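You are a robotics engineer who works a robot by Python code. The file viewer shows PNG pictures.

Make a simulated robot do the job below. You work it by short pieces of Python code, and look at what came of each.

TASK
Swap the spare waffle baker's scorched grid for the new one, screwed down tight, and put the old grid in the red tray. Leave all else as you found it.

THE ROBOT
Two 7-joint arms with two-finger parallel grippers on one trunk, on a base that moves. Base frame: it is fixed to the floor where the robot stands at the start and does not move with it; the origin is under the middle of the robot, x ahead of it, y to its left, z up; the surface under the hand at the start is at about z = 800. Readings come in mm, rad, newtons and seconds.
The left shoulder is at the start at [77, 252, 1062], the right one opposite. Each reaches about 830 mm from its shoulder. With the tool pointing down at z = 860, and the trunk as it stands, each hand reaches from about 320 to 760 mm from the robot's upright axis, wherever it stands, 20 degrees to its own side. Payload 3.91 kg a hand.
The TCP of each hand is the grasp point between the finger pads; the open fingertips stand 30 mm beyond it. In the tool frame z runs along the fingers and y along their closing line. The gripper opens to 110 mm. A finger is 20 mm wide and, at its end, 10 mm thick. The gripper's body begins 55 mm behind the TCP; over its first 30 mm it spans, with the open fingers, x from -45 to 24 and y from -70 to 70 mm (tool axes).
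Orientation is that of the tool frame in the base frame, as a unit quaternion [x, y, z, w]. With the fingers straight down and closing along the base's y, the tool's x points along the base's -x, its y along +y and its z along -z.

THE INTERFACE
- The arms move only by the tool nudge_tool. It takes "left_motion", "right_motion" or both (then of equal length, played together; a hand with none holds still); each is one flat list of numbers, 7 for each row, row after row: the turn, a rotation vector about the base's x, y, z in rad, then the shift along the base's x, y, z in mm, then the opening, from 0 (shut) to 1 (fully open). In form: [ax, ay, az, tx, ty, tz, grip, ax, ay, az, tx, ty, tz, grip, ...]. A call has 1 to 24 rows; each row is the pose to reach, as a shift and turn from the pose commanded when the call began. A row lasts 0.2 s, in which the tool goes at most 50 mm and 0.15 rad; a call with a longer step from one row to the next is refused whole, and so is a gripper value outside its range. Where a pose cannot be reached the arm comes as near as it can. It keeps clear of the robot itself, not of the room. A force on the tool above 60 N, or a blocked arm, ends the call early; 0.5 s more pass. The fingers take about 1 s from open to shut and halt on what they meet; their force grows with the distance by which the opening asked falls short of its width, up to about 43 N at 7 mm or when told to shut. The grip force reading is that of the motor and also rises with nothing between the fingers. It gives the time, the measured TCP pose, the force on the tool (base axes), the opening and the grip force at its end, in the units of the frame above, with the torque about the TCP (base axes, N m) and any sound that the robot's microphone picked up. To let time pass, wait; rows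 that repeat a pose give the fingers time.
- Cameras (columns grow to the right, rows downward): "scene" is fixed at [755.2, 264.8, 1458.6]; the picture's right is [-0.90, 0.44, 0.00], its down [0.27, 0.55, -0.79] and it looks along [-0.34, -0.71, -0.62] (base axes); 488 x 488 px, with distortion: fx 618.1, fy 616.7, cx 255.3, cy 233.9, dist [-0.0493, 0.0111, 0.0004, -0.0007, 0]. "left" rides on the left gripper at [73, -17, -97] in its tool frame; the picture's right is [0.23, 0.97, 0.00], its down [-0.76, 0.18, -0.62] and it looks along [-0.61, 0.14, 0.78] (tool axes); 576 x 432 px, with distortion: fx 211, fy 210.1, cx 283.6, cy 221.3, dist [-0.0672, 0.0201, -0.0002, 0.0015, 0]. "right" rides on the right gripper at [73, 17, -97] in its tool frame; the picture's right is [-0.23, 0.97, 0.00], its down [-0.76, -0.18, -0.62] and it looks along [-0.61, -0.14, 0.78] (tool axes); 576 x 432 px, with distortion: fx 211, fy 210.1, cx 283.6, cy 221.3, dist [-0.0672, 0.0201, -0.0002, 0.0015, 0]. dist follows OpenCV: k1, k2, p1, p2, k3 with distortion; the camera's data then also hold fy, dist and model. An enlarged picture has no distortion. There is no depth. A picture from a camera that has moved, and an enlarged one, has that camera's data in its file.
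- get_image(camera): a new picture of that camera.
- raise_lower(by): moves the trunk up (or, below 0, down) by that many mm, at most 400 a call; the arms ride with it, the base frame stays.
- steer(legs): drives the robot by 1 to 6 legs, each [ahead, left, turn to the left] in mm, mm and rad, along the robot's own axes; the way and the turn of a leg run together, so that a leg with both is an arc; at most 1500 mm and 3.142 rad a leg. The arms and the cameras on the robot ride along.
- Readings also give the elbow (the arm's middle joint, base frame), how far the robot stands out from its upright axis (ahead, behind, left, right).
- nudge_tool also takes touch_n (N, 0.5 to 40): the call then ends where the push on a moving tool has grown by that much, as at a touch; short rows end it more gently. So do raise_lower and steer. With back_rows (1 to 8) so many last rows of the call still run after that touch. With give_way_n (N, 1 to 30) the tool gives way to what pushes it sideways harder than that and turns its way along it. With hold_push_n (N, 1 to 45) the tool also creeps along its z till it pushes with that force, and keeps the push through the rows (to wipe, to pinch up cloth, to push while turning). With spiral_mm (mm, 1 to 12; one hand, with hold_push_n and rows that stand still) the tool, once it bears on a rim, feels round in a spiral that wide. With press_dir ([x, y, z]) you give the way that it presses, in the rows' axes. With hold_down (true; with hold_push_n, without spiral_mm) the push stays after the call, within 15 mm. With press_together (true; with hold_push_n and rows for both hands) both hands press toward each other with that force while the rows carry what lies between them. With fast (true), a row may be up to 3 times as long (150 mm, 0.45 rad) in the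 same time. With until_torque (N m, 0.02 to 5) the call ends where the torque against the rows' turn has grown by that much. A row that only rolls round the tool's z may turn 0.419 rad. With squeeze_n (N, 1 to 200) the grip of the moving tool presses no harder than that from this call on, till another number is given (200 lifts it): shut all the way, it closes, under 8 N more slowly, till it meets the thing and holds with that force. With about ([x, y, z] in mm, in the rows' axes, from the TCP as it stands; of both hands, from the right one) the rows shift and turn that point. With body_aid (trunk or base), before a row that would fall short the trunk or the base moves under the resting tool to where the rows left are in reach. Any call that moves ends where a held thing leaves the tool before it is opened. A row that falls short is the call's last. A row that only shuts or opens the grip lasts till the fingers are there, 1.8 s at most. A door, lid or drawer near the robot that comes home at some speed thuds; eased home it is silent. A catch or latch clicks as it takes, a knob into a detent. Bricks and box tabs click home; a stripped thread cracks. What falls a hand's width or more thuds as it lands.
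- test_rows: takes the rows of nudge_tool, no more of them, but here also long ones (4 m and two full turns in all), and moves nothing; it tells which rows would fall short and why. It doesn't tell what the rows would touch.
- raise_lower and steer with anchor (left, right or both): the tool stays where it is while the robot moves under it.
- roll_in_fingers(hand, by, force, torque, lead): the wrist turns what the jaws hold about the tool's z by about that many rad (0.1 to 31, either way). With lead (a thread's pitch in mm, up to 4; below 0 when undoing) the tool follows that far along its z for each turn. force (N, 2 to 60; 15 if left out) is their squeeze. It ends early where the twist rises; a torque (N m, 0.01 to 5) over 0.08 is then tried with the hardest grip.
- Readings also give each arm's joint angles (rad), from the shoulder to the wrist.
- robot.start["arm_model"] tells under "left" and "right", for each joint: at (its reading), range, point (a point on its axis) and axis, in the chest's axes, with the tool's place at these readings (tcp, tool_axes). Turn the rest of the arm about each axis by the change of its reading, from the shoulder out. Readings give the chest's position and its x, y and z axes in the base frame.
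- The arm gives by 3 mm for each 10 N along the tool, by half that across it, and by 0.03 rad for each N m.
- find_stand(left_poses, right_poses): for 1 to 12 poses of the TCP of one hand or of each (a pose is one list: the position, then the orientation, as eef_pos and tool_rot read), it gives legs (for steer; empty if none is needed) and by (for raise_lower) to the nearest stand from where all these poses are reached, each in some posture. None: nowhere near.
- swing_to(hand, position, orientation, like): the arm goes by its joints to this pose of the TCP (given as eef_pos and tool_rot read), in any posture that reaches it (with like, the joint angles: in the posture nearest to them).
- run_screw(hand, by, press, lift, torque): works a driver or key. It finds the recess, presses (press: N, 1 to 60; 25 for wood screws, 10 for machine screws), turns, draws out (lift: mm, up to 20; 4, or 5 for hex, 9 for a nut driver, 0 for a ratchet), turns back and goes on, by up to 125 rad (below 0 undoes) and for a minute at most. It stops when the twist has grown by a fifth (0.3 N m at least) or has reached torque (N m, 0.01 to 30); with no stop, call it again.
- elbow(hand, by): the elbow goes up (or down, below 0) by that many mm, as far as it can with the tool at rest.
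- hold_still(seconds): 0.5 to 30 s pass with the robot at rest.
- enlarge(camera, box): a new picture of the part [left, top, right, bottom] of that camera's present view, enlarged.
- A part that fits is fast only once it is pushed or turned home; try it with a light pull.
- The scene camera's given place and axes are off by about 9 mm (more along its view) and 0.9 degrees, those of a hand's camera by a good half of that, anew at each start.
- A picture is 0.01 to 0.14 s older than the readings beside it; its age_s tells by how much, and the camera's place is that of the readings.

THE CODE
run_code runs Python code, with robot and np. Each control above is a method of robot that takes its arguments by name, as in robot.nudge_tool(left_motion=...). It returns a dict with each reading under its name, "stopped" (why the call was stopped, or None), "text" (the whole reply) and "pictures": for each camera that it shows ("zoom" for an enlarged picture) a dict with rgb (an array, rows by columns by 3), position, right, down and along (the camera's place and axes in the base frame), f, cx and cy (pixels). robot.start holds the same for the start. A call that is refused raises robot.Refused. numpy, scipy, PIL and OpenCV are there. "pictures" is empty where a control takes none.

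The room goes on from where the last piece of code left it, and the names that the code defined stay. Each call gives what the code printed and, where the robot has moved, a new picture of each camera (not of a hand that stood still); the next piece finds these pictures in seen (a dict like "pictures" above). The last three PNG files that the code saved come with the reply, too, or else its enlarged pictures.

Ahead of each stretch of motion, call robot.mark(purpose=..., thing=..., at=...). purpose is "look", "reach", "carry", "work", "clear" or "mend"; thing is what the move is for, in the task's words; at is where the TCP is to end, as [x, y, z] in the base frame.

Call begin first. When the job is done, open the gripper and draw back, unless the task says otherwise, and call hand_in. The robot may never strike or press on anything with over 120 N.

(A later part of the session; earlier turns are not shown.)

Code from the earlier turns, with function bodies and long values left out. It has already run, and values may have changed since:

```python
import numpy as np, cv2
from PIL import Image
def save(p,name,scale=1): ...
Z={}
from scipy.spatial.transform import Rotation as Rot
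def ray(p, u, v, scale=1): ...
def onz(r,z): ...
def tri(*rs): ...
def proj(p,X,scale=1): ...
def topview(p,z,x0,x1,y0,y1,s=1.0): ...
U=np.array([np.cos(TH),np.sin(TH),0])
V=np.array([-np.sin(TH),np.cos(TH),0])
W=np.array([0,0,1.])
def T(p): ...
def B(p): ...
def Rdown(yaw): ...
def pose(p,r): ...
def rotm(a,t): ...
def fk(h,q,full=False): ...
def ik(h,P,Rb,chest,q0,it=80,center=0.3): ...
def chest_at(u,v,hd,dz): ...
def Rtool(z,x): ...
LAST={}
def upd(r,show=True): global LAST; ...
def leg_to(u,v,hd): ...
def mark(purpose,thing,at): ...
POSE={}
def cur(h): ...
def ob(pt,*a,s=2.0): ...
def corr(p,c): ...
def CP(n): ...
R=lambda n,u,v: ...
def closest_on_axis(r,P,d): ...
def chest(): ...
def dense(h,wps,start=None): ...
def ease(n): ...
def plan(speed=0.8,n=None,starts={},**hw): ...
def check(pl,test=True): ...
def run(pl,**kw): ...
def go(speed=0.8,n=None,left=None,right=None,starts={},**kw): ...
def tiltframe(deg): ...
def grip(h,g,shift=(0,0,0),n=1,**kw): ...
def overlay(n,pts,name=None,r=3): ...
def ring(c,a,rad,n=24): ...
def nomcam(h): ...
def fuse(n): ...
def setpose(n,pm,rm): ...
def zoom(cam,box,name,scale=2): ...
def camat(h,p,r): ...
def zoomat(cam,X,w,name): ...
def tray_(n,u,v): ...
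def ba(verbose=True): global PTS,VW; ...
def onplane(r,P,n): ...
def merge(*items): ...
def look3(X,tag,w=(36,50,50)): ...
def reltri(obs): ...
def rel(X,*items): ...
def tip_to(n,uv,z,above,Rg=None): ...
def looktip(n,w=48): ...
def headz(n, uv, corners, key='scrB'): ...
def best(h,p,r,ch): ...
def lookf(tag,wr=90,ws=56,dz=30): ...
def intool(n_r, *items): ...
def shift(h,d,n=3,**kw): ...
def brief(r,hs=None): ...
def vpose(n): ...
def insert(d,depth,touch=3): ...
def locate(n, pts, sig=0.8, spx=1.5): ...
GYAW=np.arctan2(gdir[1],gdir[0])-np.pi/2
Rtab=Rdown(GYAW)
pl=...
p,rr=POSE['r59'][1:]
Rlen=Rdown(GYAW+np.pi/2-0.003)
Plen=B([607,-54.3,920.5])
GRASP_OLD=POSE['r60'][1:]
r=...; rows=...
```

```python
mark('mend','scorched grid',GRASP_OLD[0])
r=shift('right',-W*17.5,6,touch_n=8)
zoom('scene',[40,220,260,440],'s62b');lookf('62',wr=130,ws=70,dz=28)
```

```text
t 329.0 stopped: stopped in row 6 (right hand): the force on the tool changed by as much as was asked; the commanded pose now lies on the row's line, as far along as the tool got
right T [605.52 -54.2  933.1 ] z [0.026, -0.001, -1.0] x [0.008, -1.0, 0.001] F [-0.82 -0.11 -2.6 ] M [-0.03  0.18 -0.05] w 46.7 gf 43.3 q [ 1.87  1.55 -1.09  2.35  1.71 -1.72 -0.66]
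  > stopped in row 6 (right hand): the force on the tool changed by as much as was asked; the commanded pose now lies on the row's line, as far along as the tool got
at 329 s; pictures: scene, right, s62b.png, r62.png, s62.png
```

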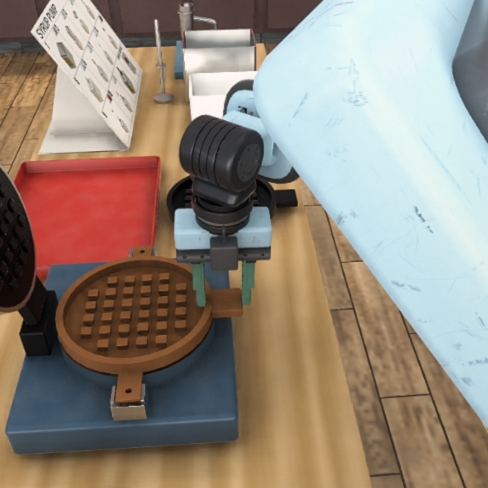

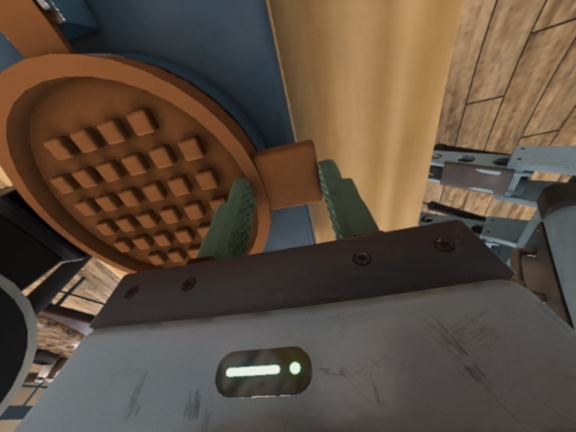

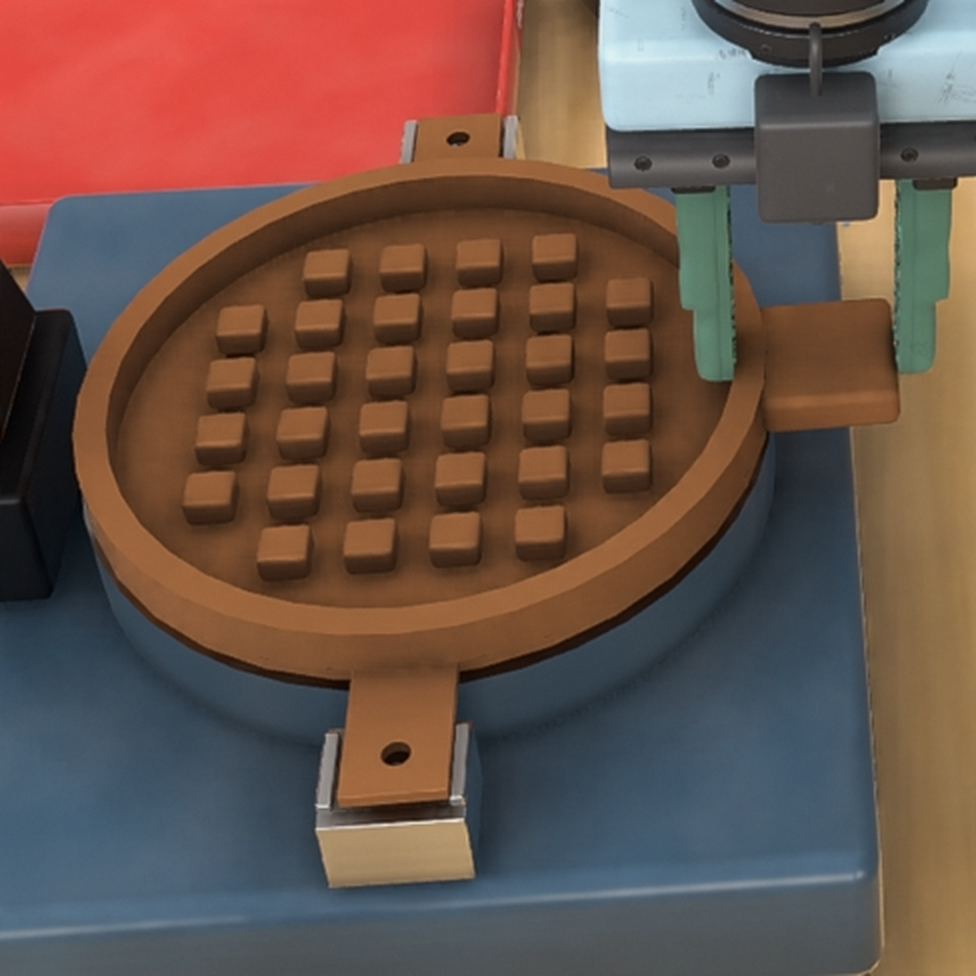

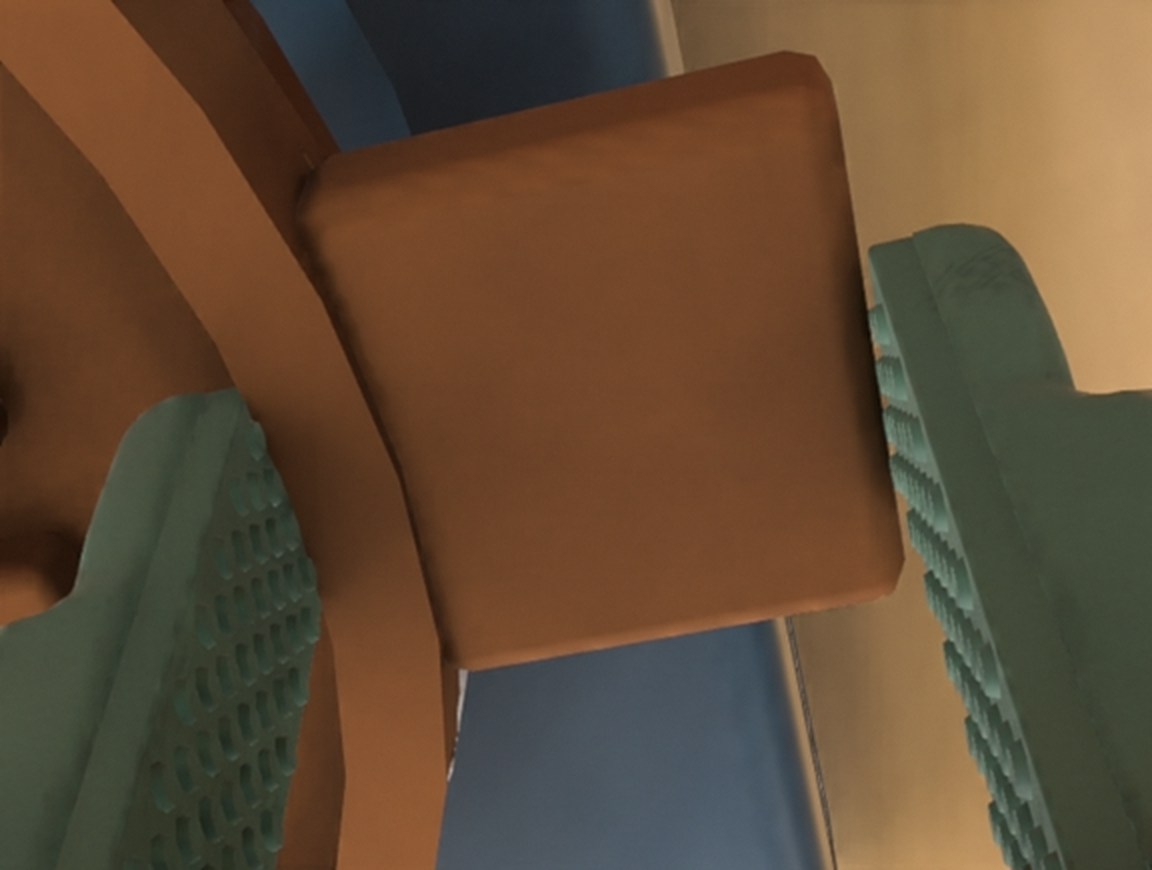

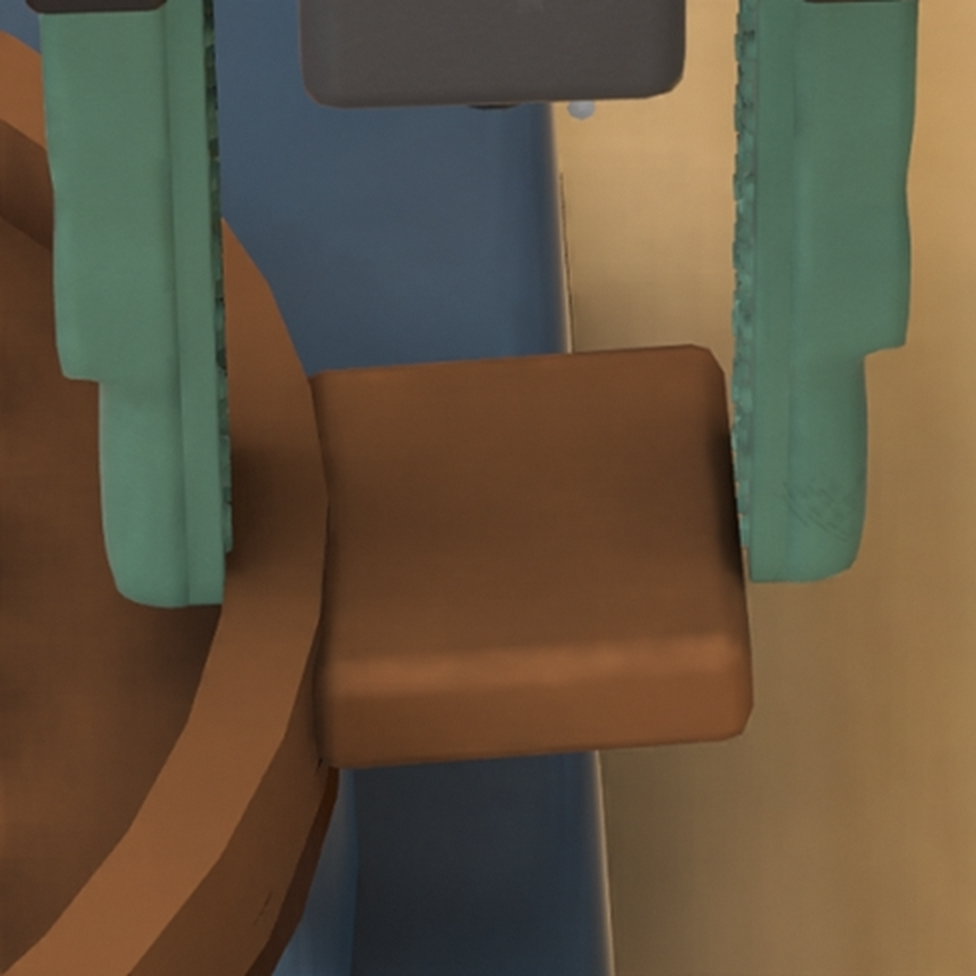

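```python
a=np.array(Image.open('r60.png').convert('L')).astype(float);b=np.array(Image.open('r61.png').convert('L')).astype(float)
print([(Z[n]['f'],Z[n]['cx'],Z[n]['cy']) for n in ('r60','r61')])
a*=100/a.mean();b*=100/b.mean()
Image.fromarray(np.clip(np.stack([a,b,b],-1)*1.5,0,255).astype(np.uint8)).crop((150,120,950,720)).resize((1200,900)).save('cmp.png')
Image.open('r60.png').save('r60c.png')
```

```text
[(589.4, 284.8, 320.4), (589.4, 281.8, 320.4)]
at 329 s; pictures: cmp.png, r60c.png
```

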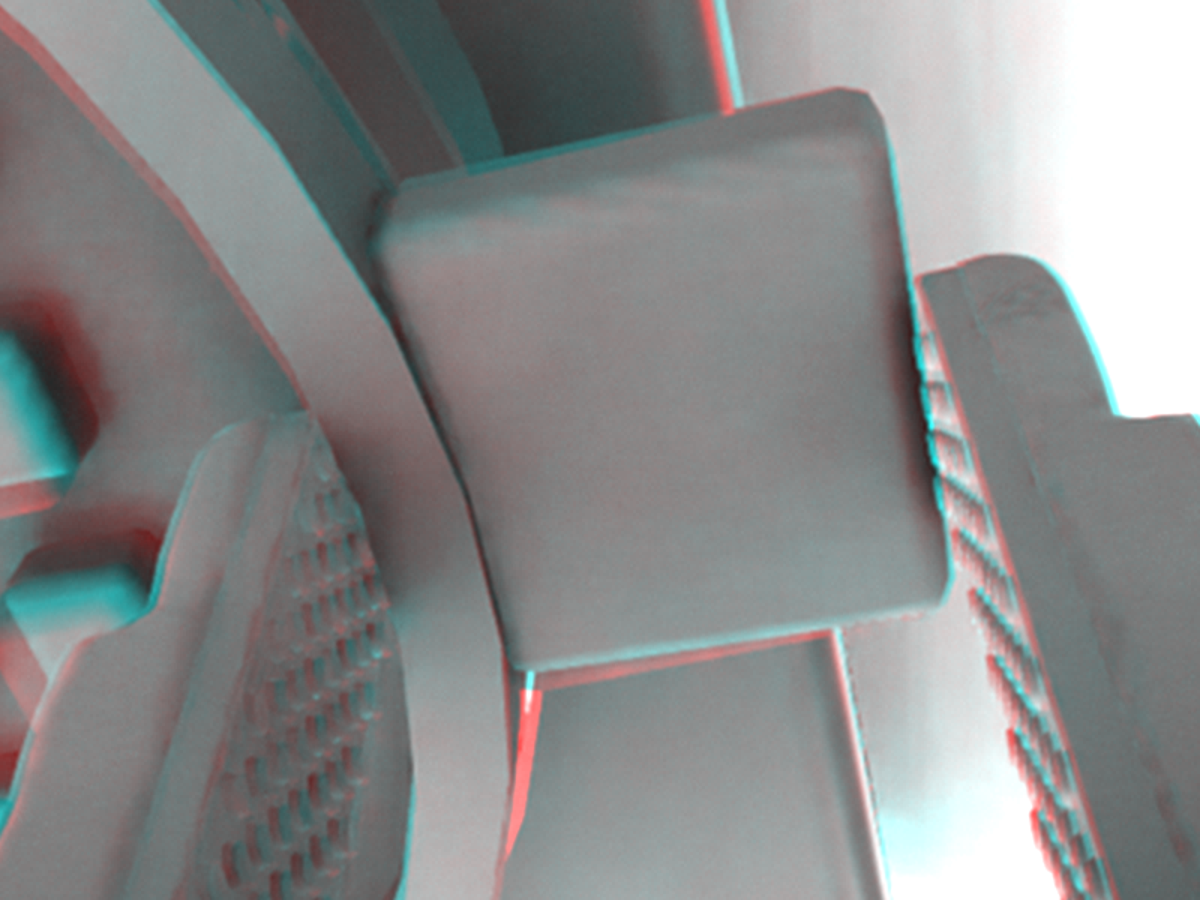

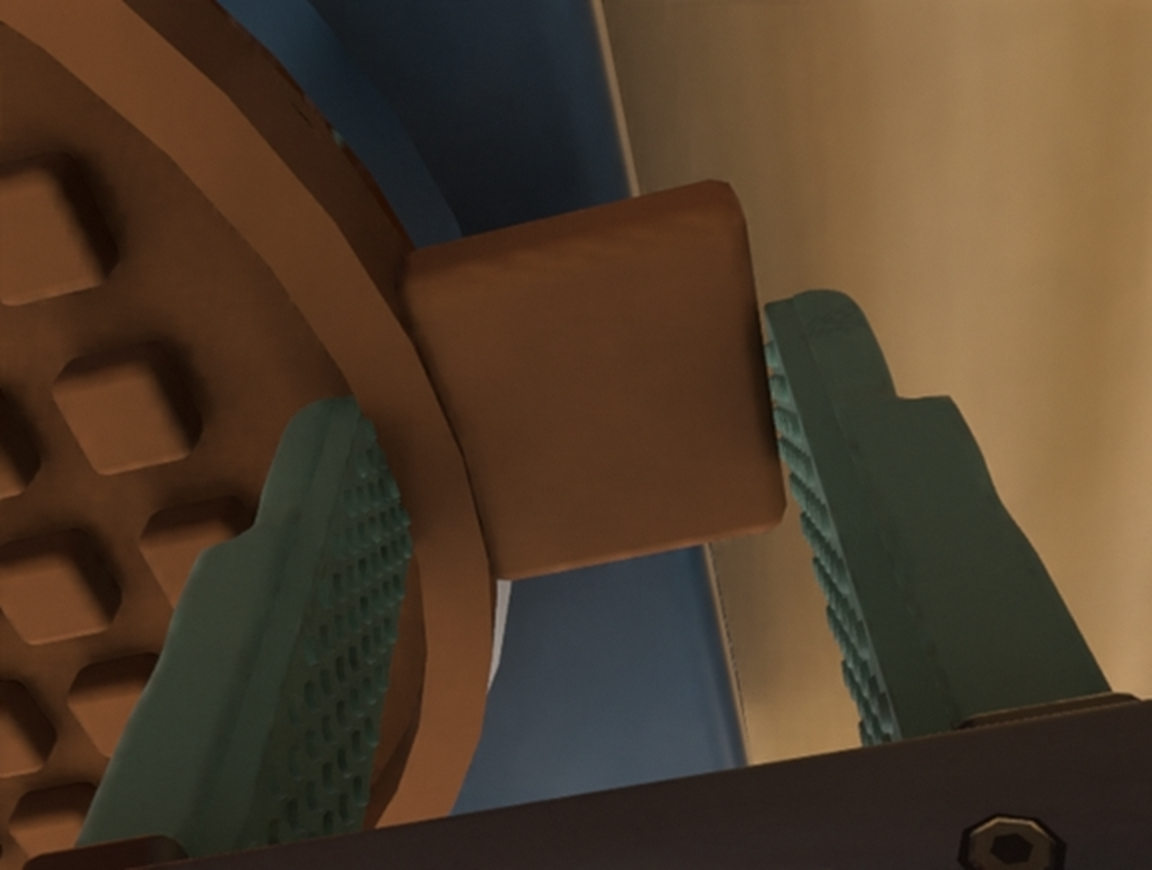

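```python
r=shift('right',B([1.5,0,-3.0]),3)
r=grip('right',0.53)
zoom('scene',[40,220,260,440],'s63b');lookf('63',wr=200,ws=90,dz=28)
p,rr=POSE['r63'][1:]
Ptab=B([609.5,-53,915.5])
pl=plan(speed=0.9,right=[(p+W*9,None),(p+W*14,Rdown(GYAW+1.3)),(Ptab+W*26,Rdown(GYAW+0.25)),(Ptab+W*21,Rtab)],starts={'right':(p,Rlen)})
r=run(pl)
lookf('64',wr=200,ws=90,dz=40)
```

```text
t 330.0 stopped: None
right T [606.7  -55.02 931.4 ] z [0.024, 0.0, -1.0] x [0.004, -1.0, -0.0] F [-4.4   2.46 -1.5 ] M [-0.05  0.   -0.17] w 46.7 gf 42.6 q [ 1.87  1.54 -1.09  2.35  1.7  -1.71 -0.66]
t 331.2 stopped: None
right T [607.32 -55.21 931.2 ] z [0.025, -0.002, -1.0] x [0.001, -1.0, 0.002] F [0.69 0.16 0.4 ] M [ 0.01 -0.03 -0.01] w 57.9 gf 0.1 q [ 1.87  1.54 -1.09  2.35  1.7  -1.71 -0.66]
t 334.5 stopped: None
right T [610.47 -52.58 934.7 ] z [0.001, -0.004, -1.0] x [-1.0, -0.01, -0.001] F [-0.63 -0.03 -0.4 ] M [ 0.01 -0.05 -0.02] w 57.9 gf 0.0 q [ 1.81  1.51 -1.01  2.32  1.71 -1.76  0.91]
at 334 s; pictures: scene, right, s63.png, r64.png, s64.png
```

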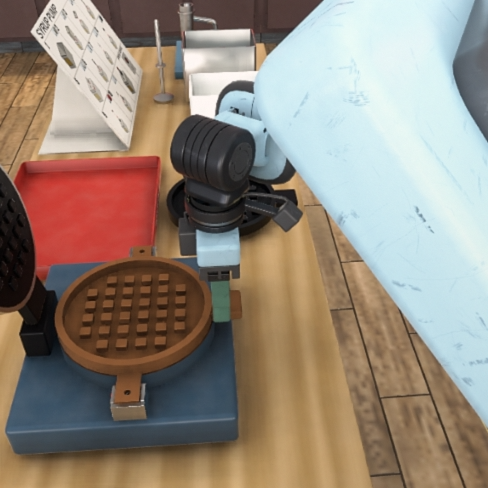

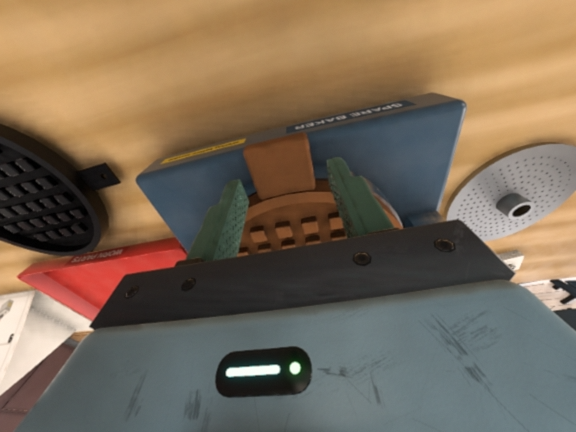

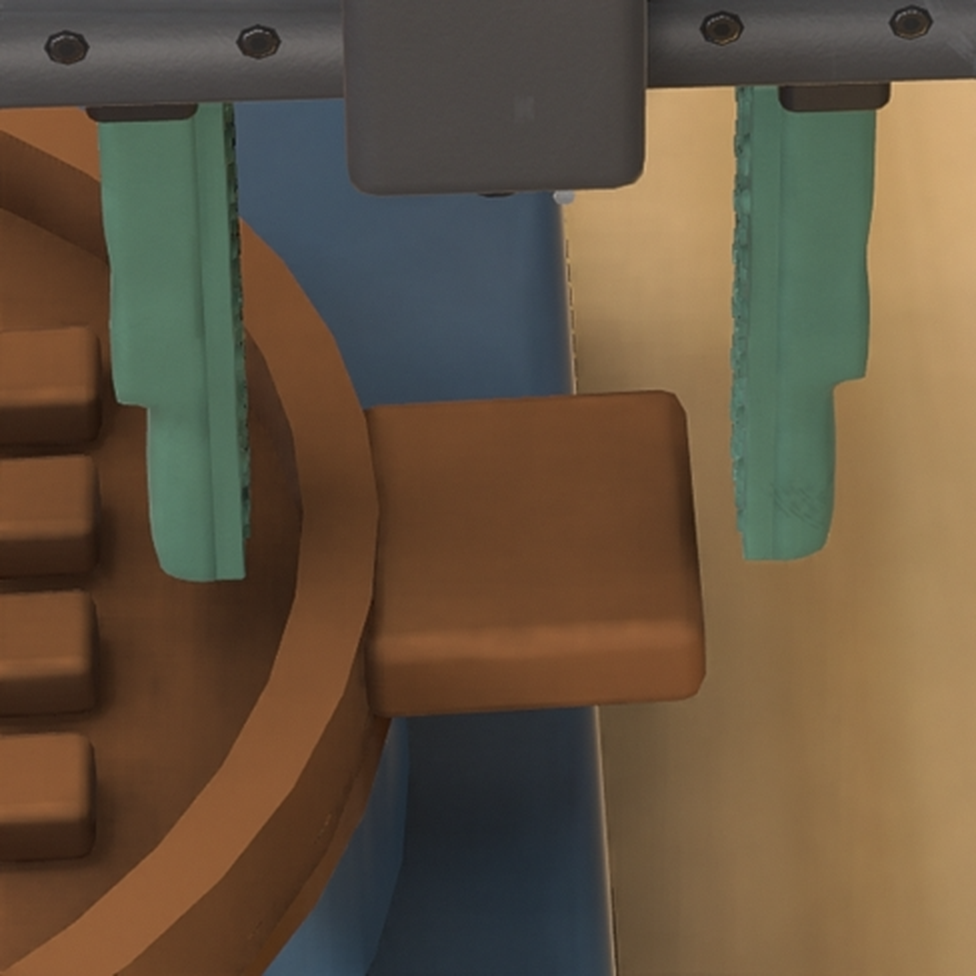

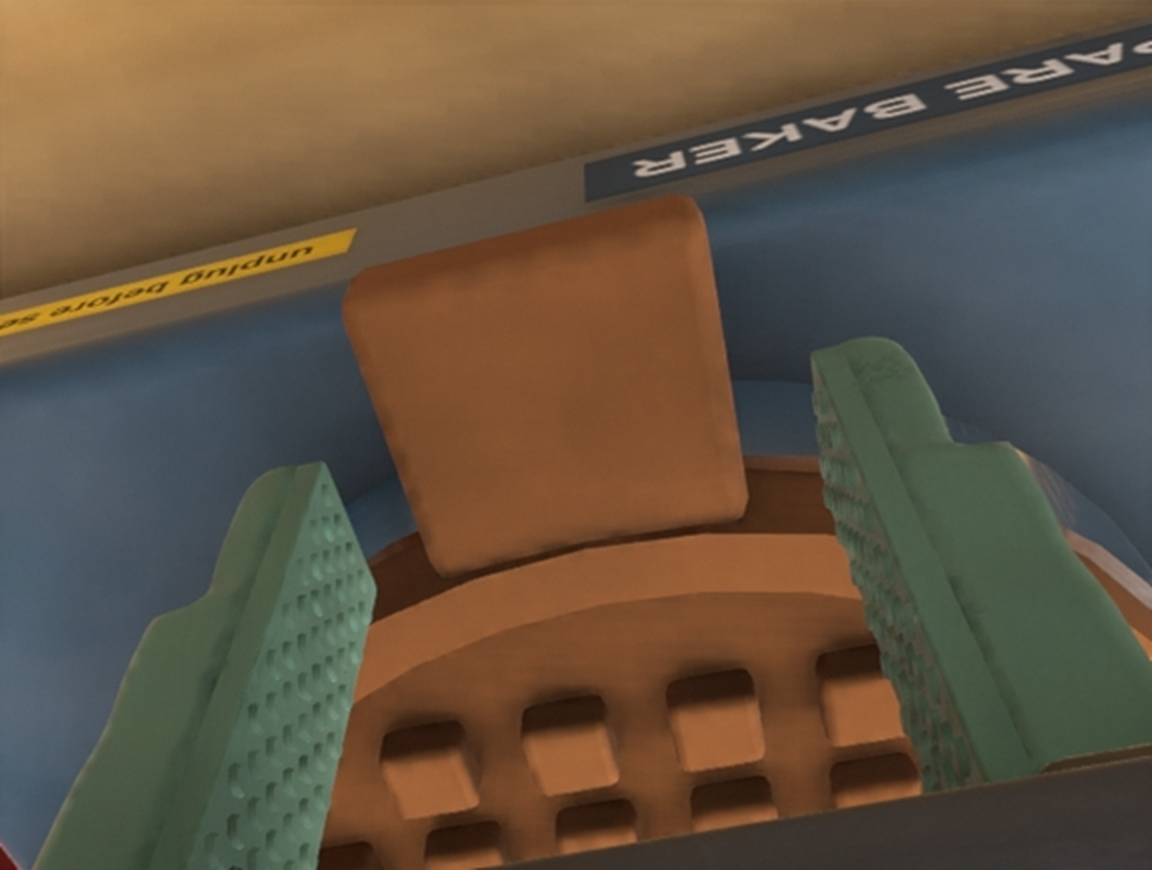

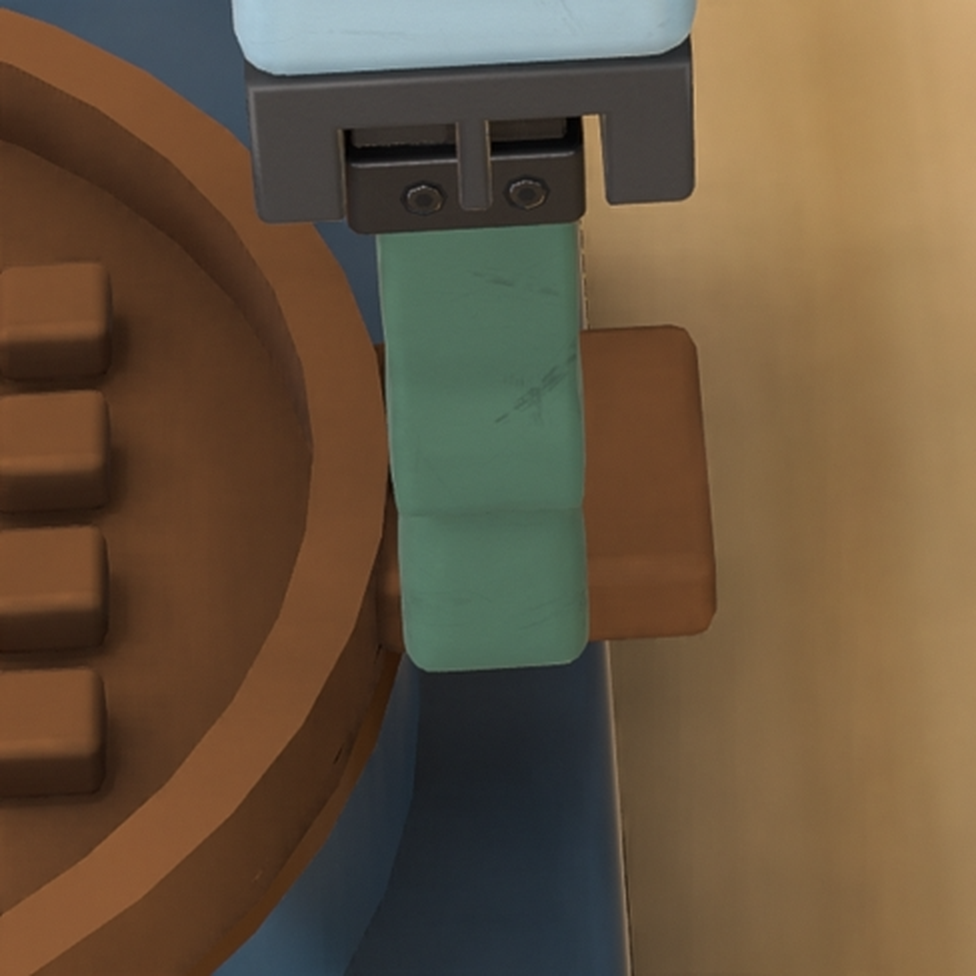

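```python
p,rr=POSE['r64'][1:]
cs=np.array([onz(R('r64',*uv),899) for uv in [(343,302),(705,218),(748,512),(443,577)]]);print(T(cs))
vc=T(cs)[:,1].mean()
PITCH=np.radians(8)
Rprop=Rot.from_rotvec(-V*PITCH)*Rtab;print(T(Rprop.apply([0,0,1])))
CORNER=np.array([-10,0,30.])
Pg=B([621.5,vc,886.0])-Rprop.apply(CORNER);print(T(Pg))
mark('reach','scorched grid',Pg)
r=go(speed=0.2,right=[(Pg+W*9,Rprop,0.5),(Pg,Rprop,0.435)],starts={'right':(p,rr)})
r=shift('right',U*6,8,touch_n=3)
lookf('65',wr=200,ws=70,dz=25)
```

```text
[[584.47 -75.31 899.  ]
 [584.4  -32.52 899.  ]
 [622.93 -32.63 899.  ]
 [623.83 -74.9  899.  ]]
[ 0.14  0.   -0.99]
[607.42 -53.91 914.32]
t 336.3 stopped: None
right T [607.95 -52.71 912.8 ] z [0.14, -0.001, -0.99] x [-0.99, -0.011, -0.14] F [ 0.1   1.11 -0.1 ] M [ 0.03  0.04 -0.02] w 48.0 gf 0.0 q [ 1.75  1.61 -1.05  2.43  1.57 -1.57  0.91]
t 338.5 stopped: stopped in row 8 (right hand): the force on the tool changed by as much as was asked; the commanded pose now lies on the row's line, as far along as the tool got
right T [610.99 -53.34 914.6 ] z [0.14, -0.001, -0.99] x [-0.99, -0.009, -0.14] F [-1.65  0.64 -0.2 ] M [ 0.    0.04 -0.02] w 48.0 gf 0.0 q [ 1.75  1.61 -1.04  2.42  1.58 -1.57  0.91]
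  > stopped in row 8 (right hand): the force on the tool changed by as much as was asked; the commanded pose now lies on the row's line, as far along as the tool got
at 338 s; pictures: scene, right, r65.png, s65.png
```

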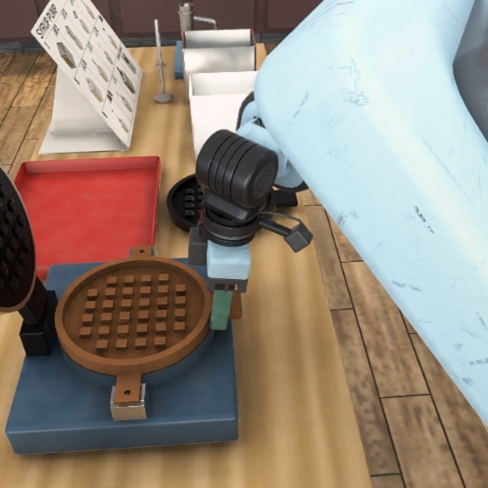

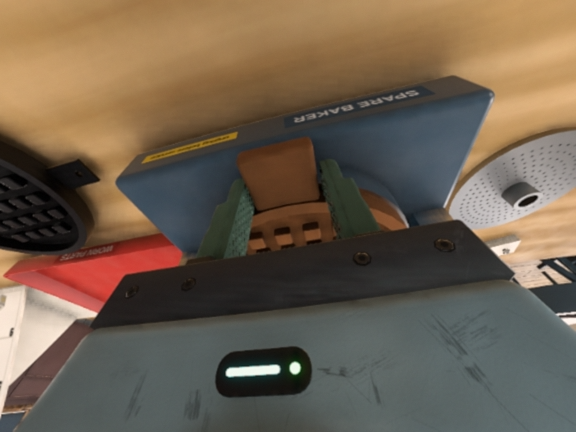

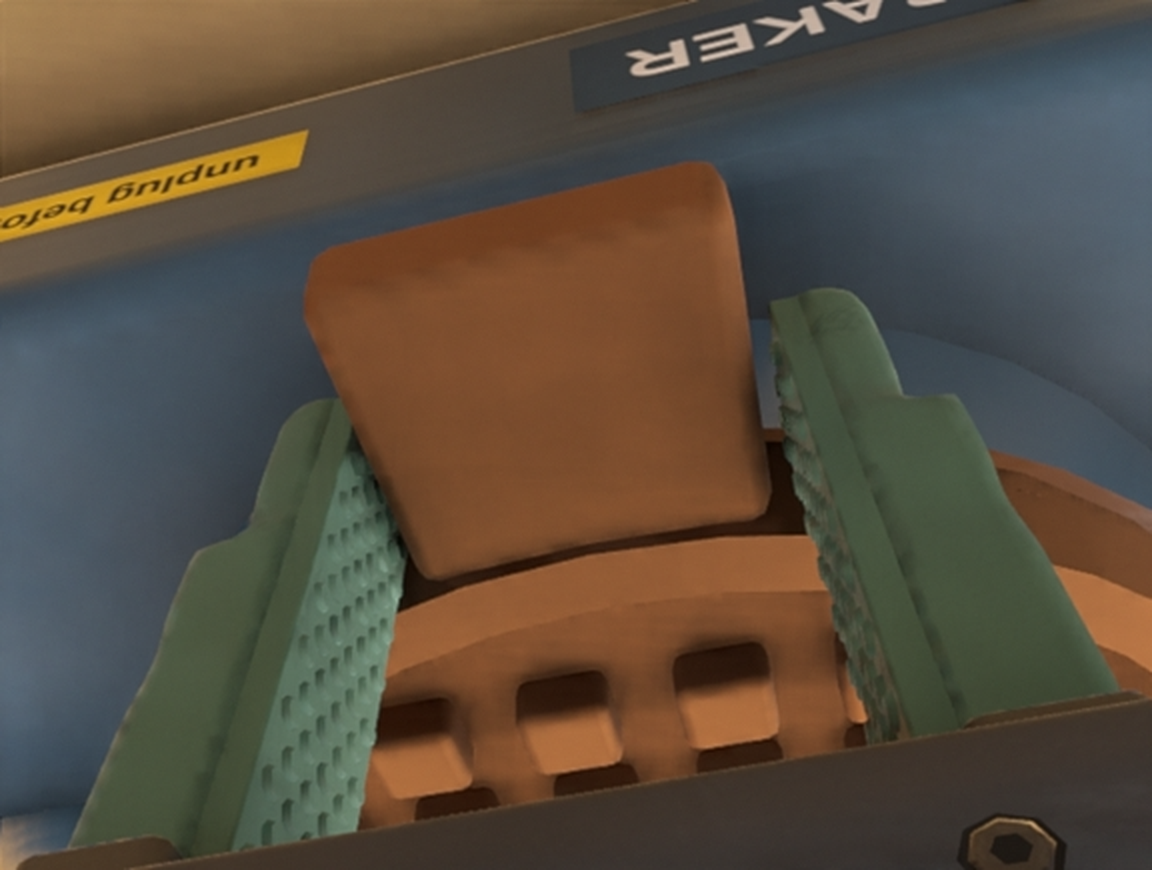

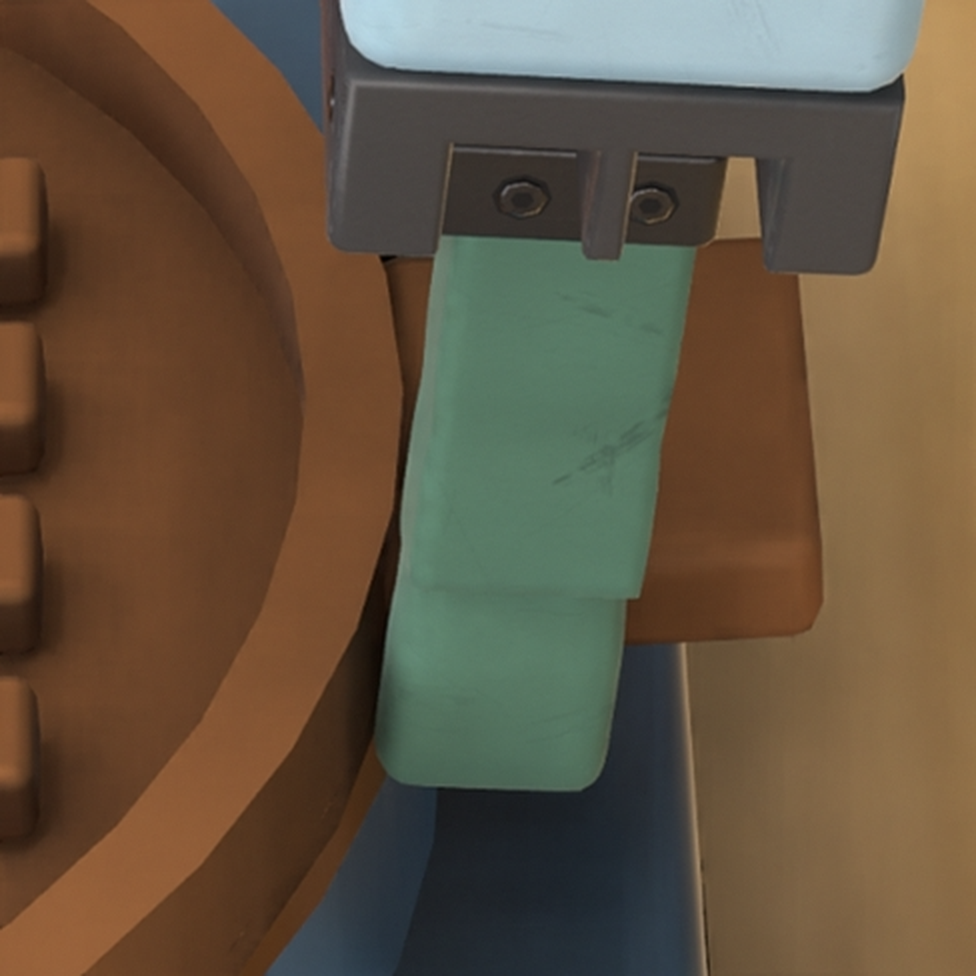

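```python
r=grip('right',0.0,shift=B([0.5,-0.8,0]))
lookf('66',wr=200,ws=70,dz=25);GRASP_OLD=POSE['r66'][1:]
mark('carry','scorched grid to the red tray',B([760,-340,845]))
rows=[]
for z in (1.5,4,8,12,16,18,18,18): rows+=[0,0,0,0,0,z,0]
r=upd(robot.nudge_tool(right_motion=rows),False);brief(r)
lookf('67',wr=200,ws=70,dz=25);zoom('scene',[40,220,260,440],'s67b')
```

```text
t 339.4 stopped: None
right T [610.82 -53.73 914.8 ] z [0.139, -0.002, -0.99] x [-0.99, -0.009, -0.138] F [-2.3   0.93  0.8 ] M [ 0.04 -0.05  0.02] w 43.7 gf 43.4 q [ 1.75  1.6  -1.04  2.41  1.58 -1.58  0.91]
t 341.1 stopped: None
right T [613.54 -54.38 928.6 ] z [0.122, -0.003, -0.992] x [-0.992, -0.009, -0.122] F [-0.13  0.6  -5.5 ] M [ 0.01  0.53 -0.02] w 43.7 gf 42.9 q [ 1.77  1.58 -1.01  2.39  1.62 -1.64  0.9 ]
at 341 s; pictures: scene, right, r67.png, s67.png, s67b.png
```

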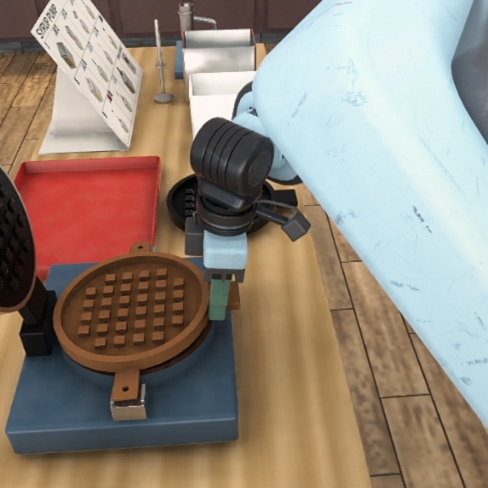

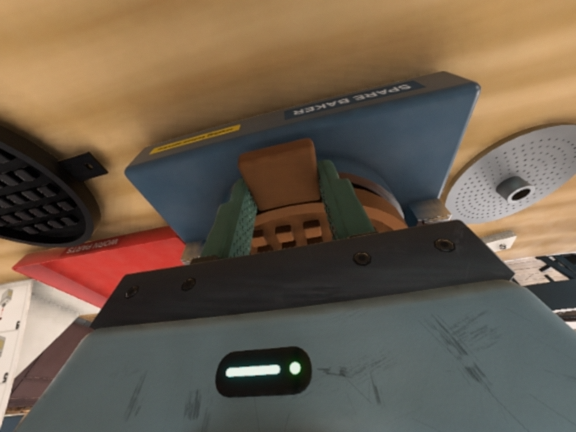

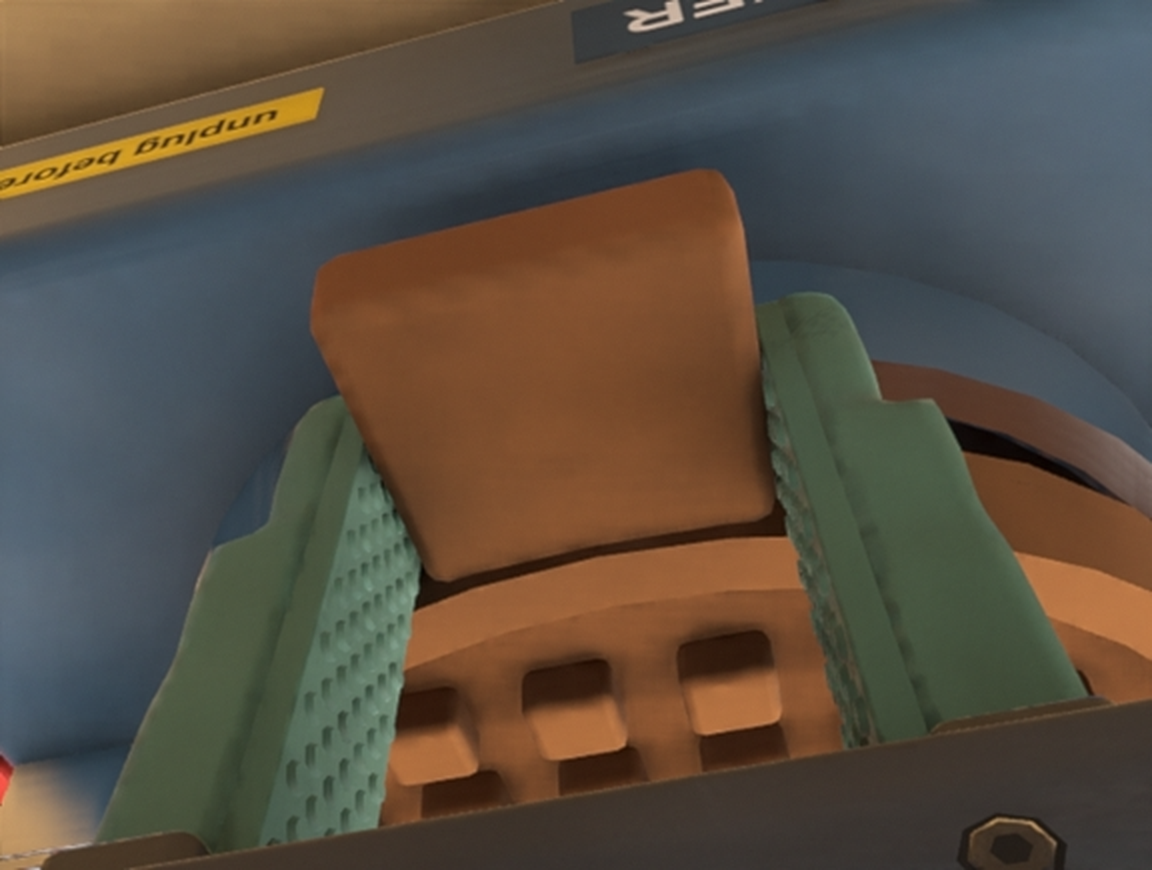

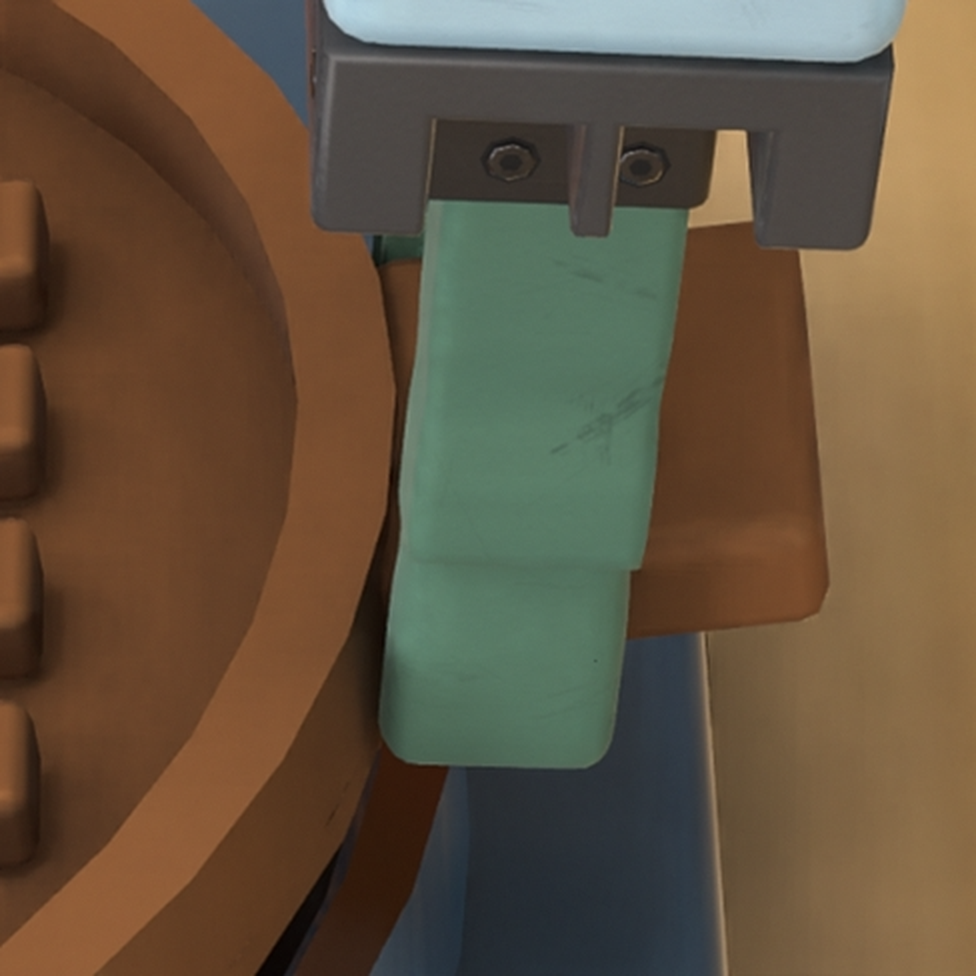

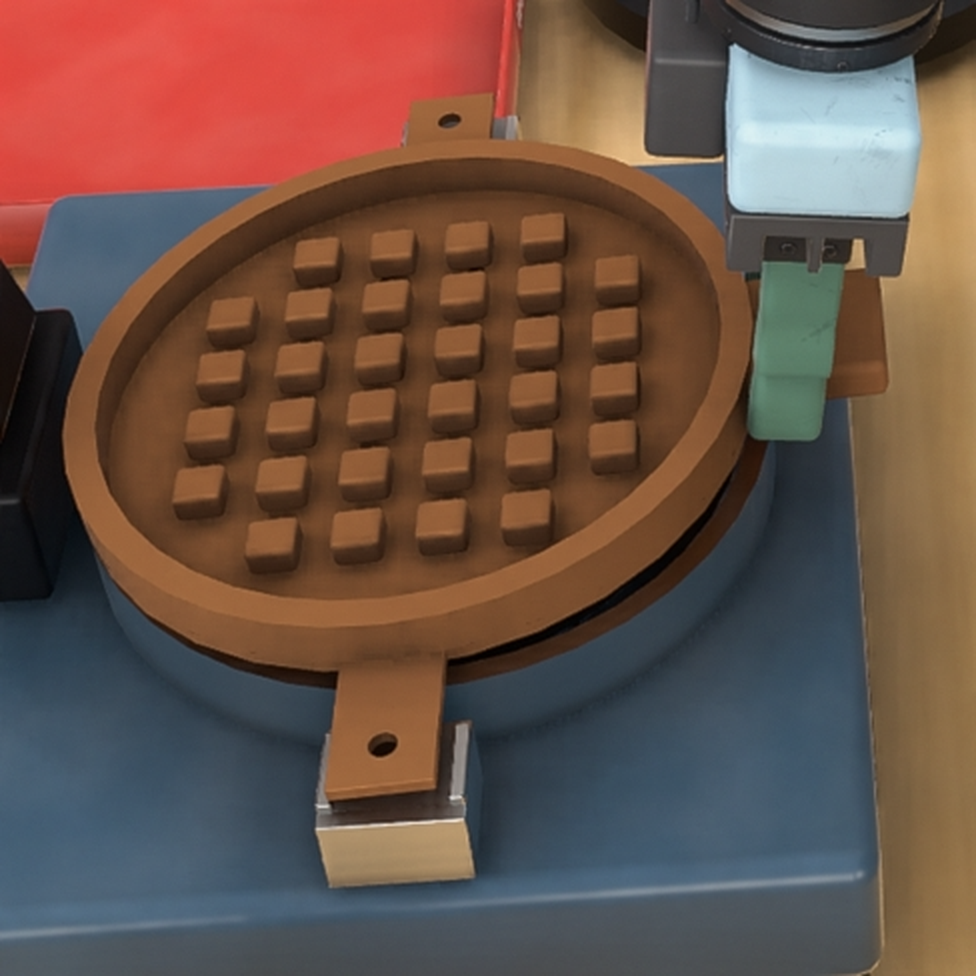

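```python
rows=[]
for t in (0.15,0.4,0.7,0.9,1,1,1,1): rows+=[0,0,0]+[float(x) for x in B([-2,0,16])*t]+[0]
r=upd(robot.nudge_tool(right_motion=rows),False);brief(r)
lookf('68',wr=200,ws=70,dz=25);zoom('scene',[40,220,260,440],'s68b')
```

```text
t 342.8 stopped: None
right T [610.27 -52.87 948.2 ] z [0.139, 0.005, -0.99] x [-0.99, -0.008, -0.139] F [-0.26 -0.43 -4.6 ] M [0.02 0.52 0.02] w 43.7 gf 42.7 q [ 1.8   1.59 -0.96  2.4   1.67 -1.67  0.9 ]
at 343 s; pictures: scene, right, r68.png, s68.png, s68b.png
```

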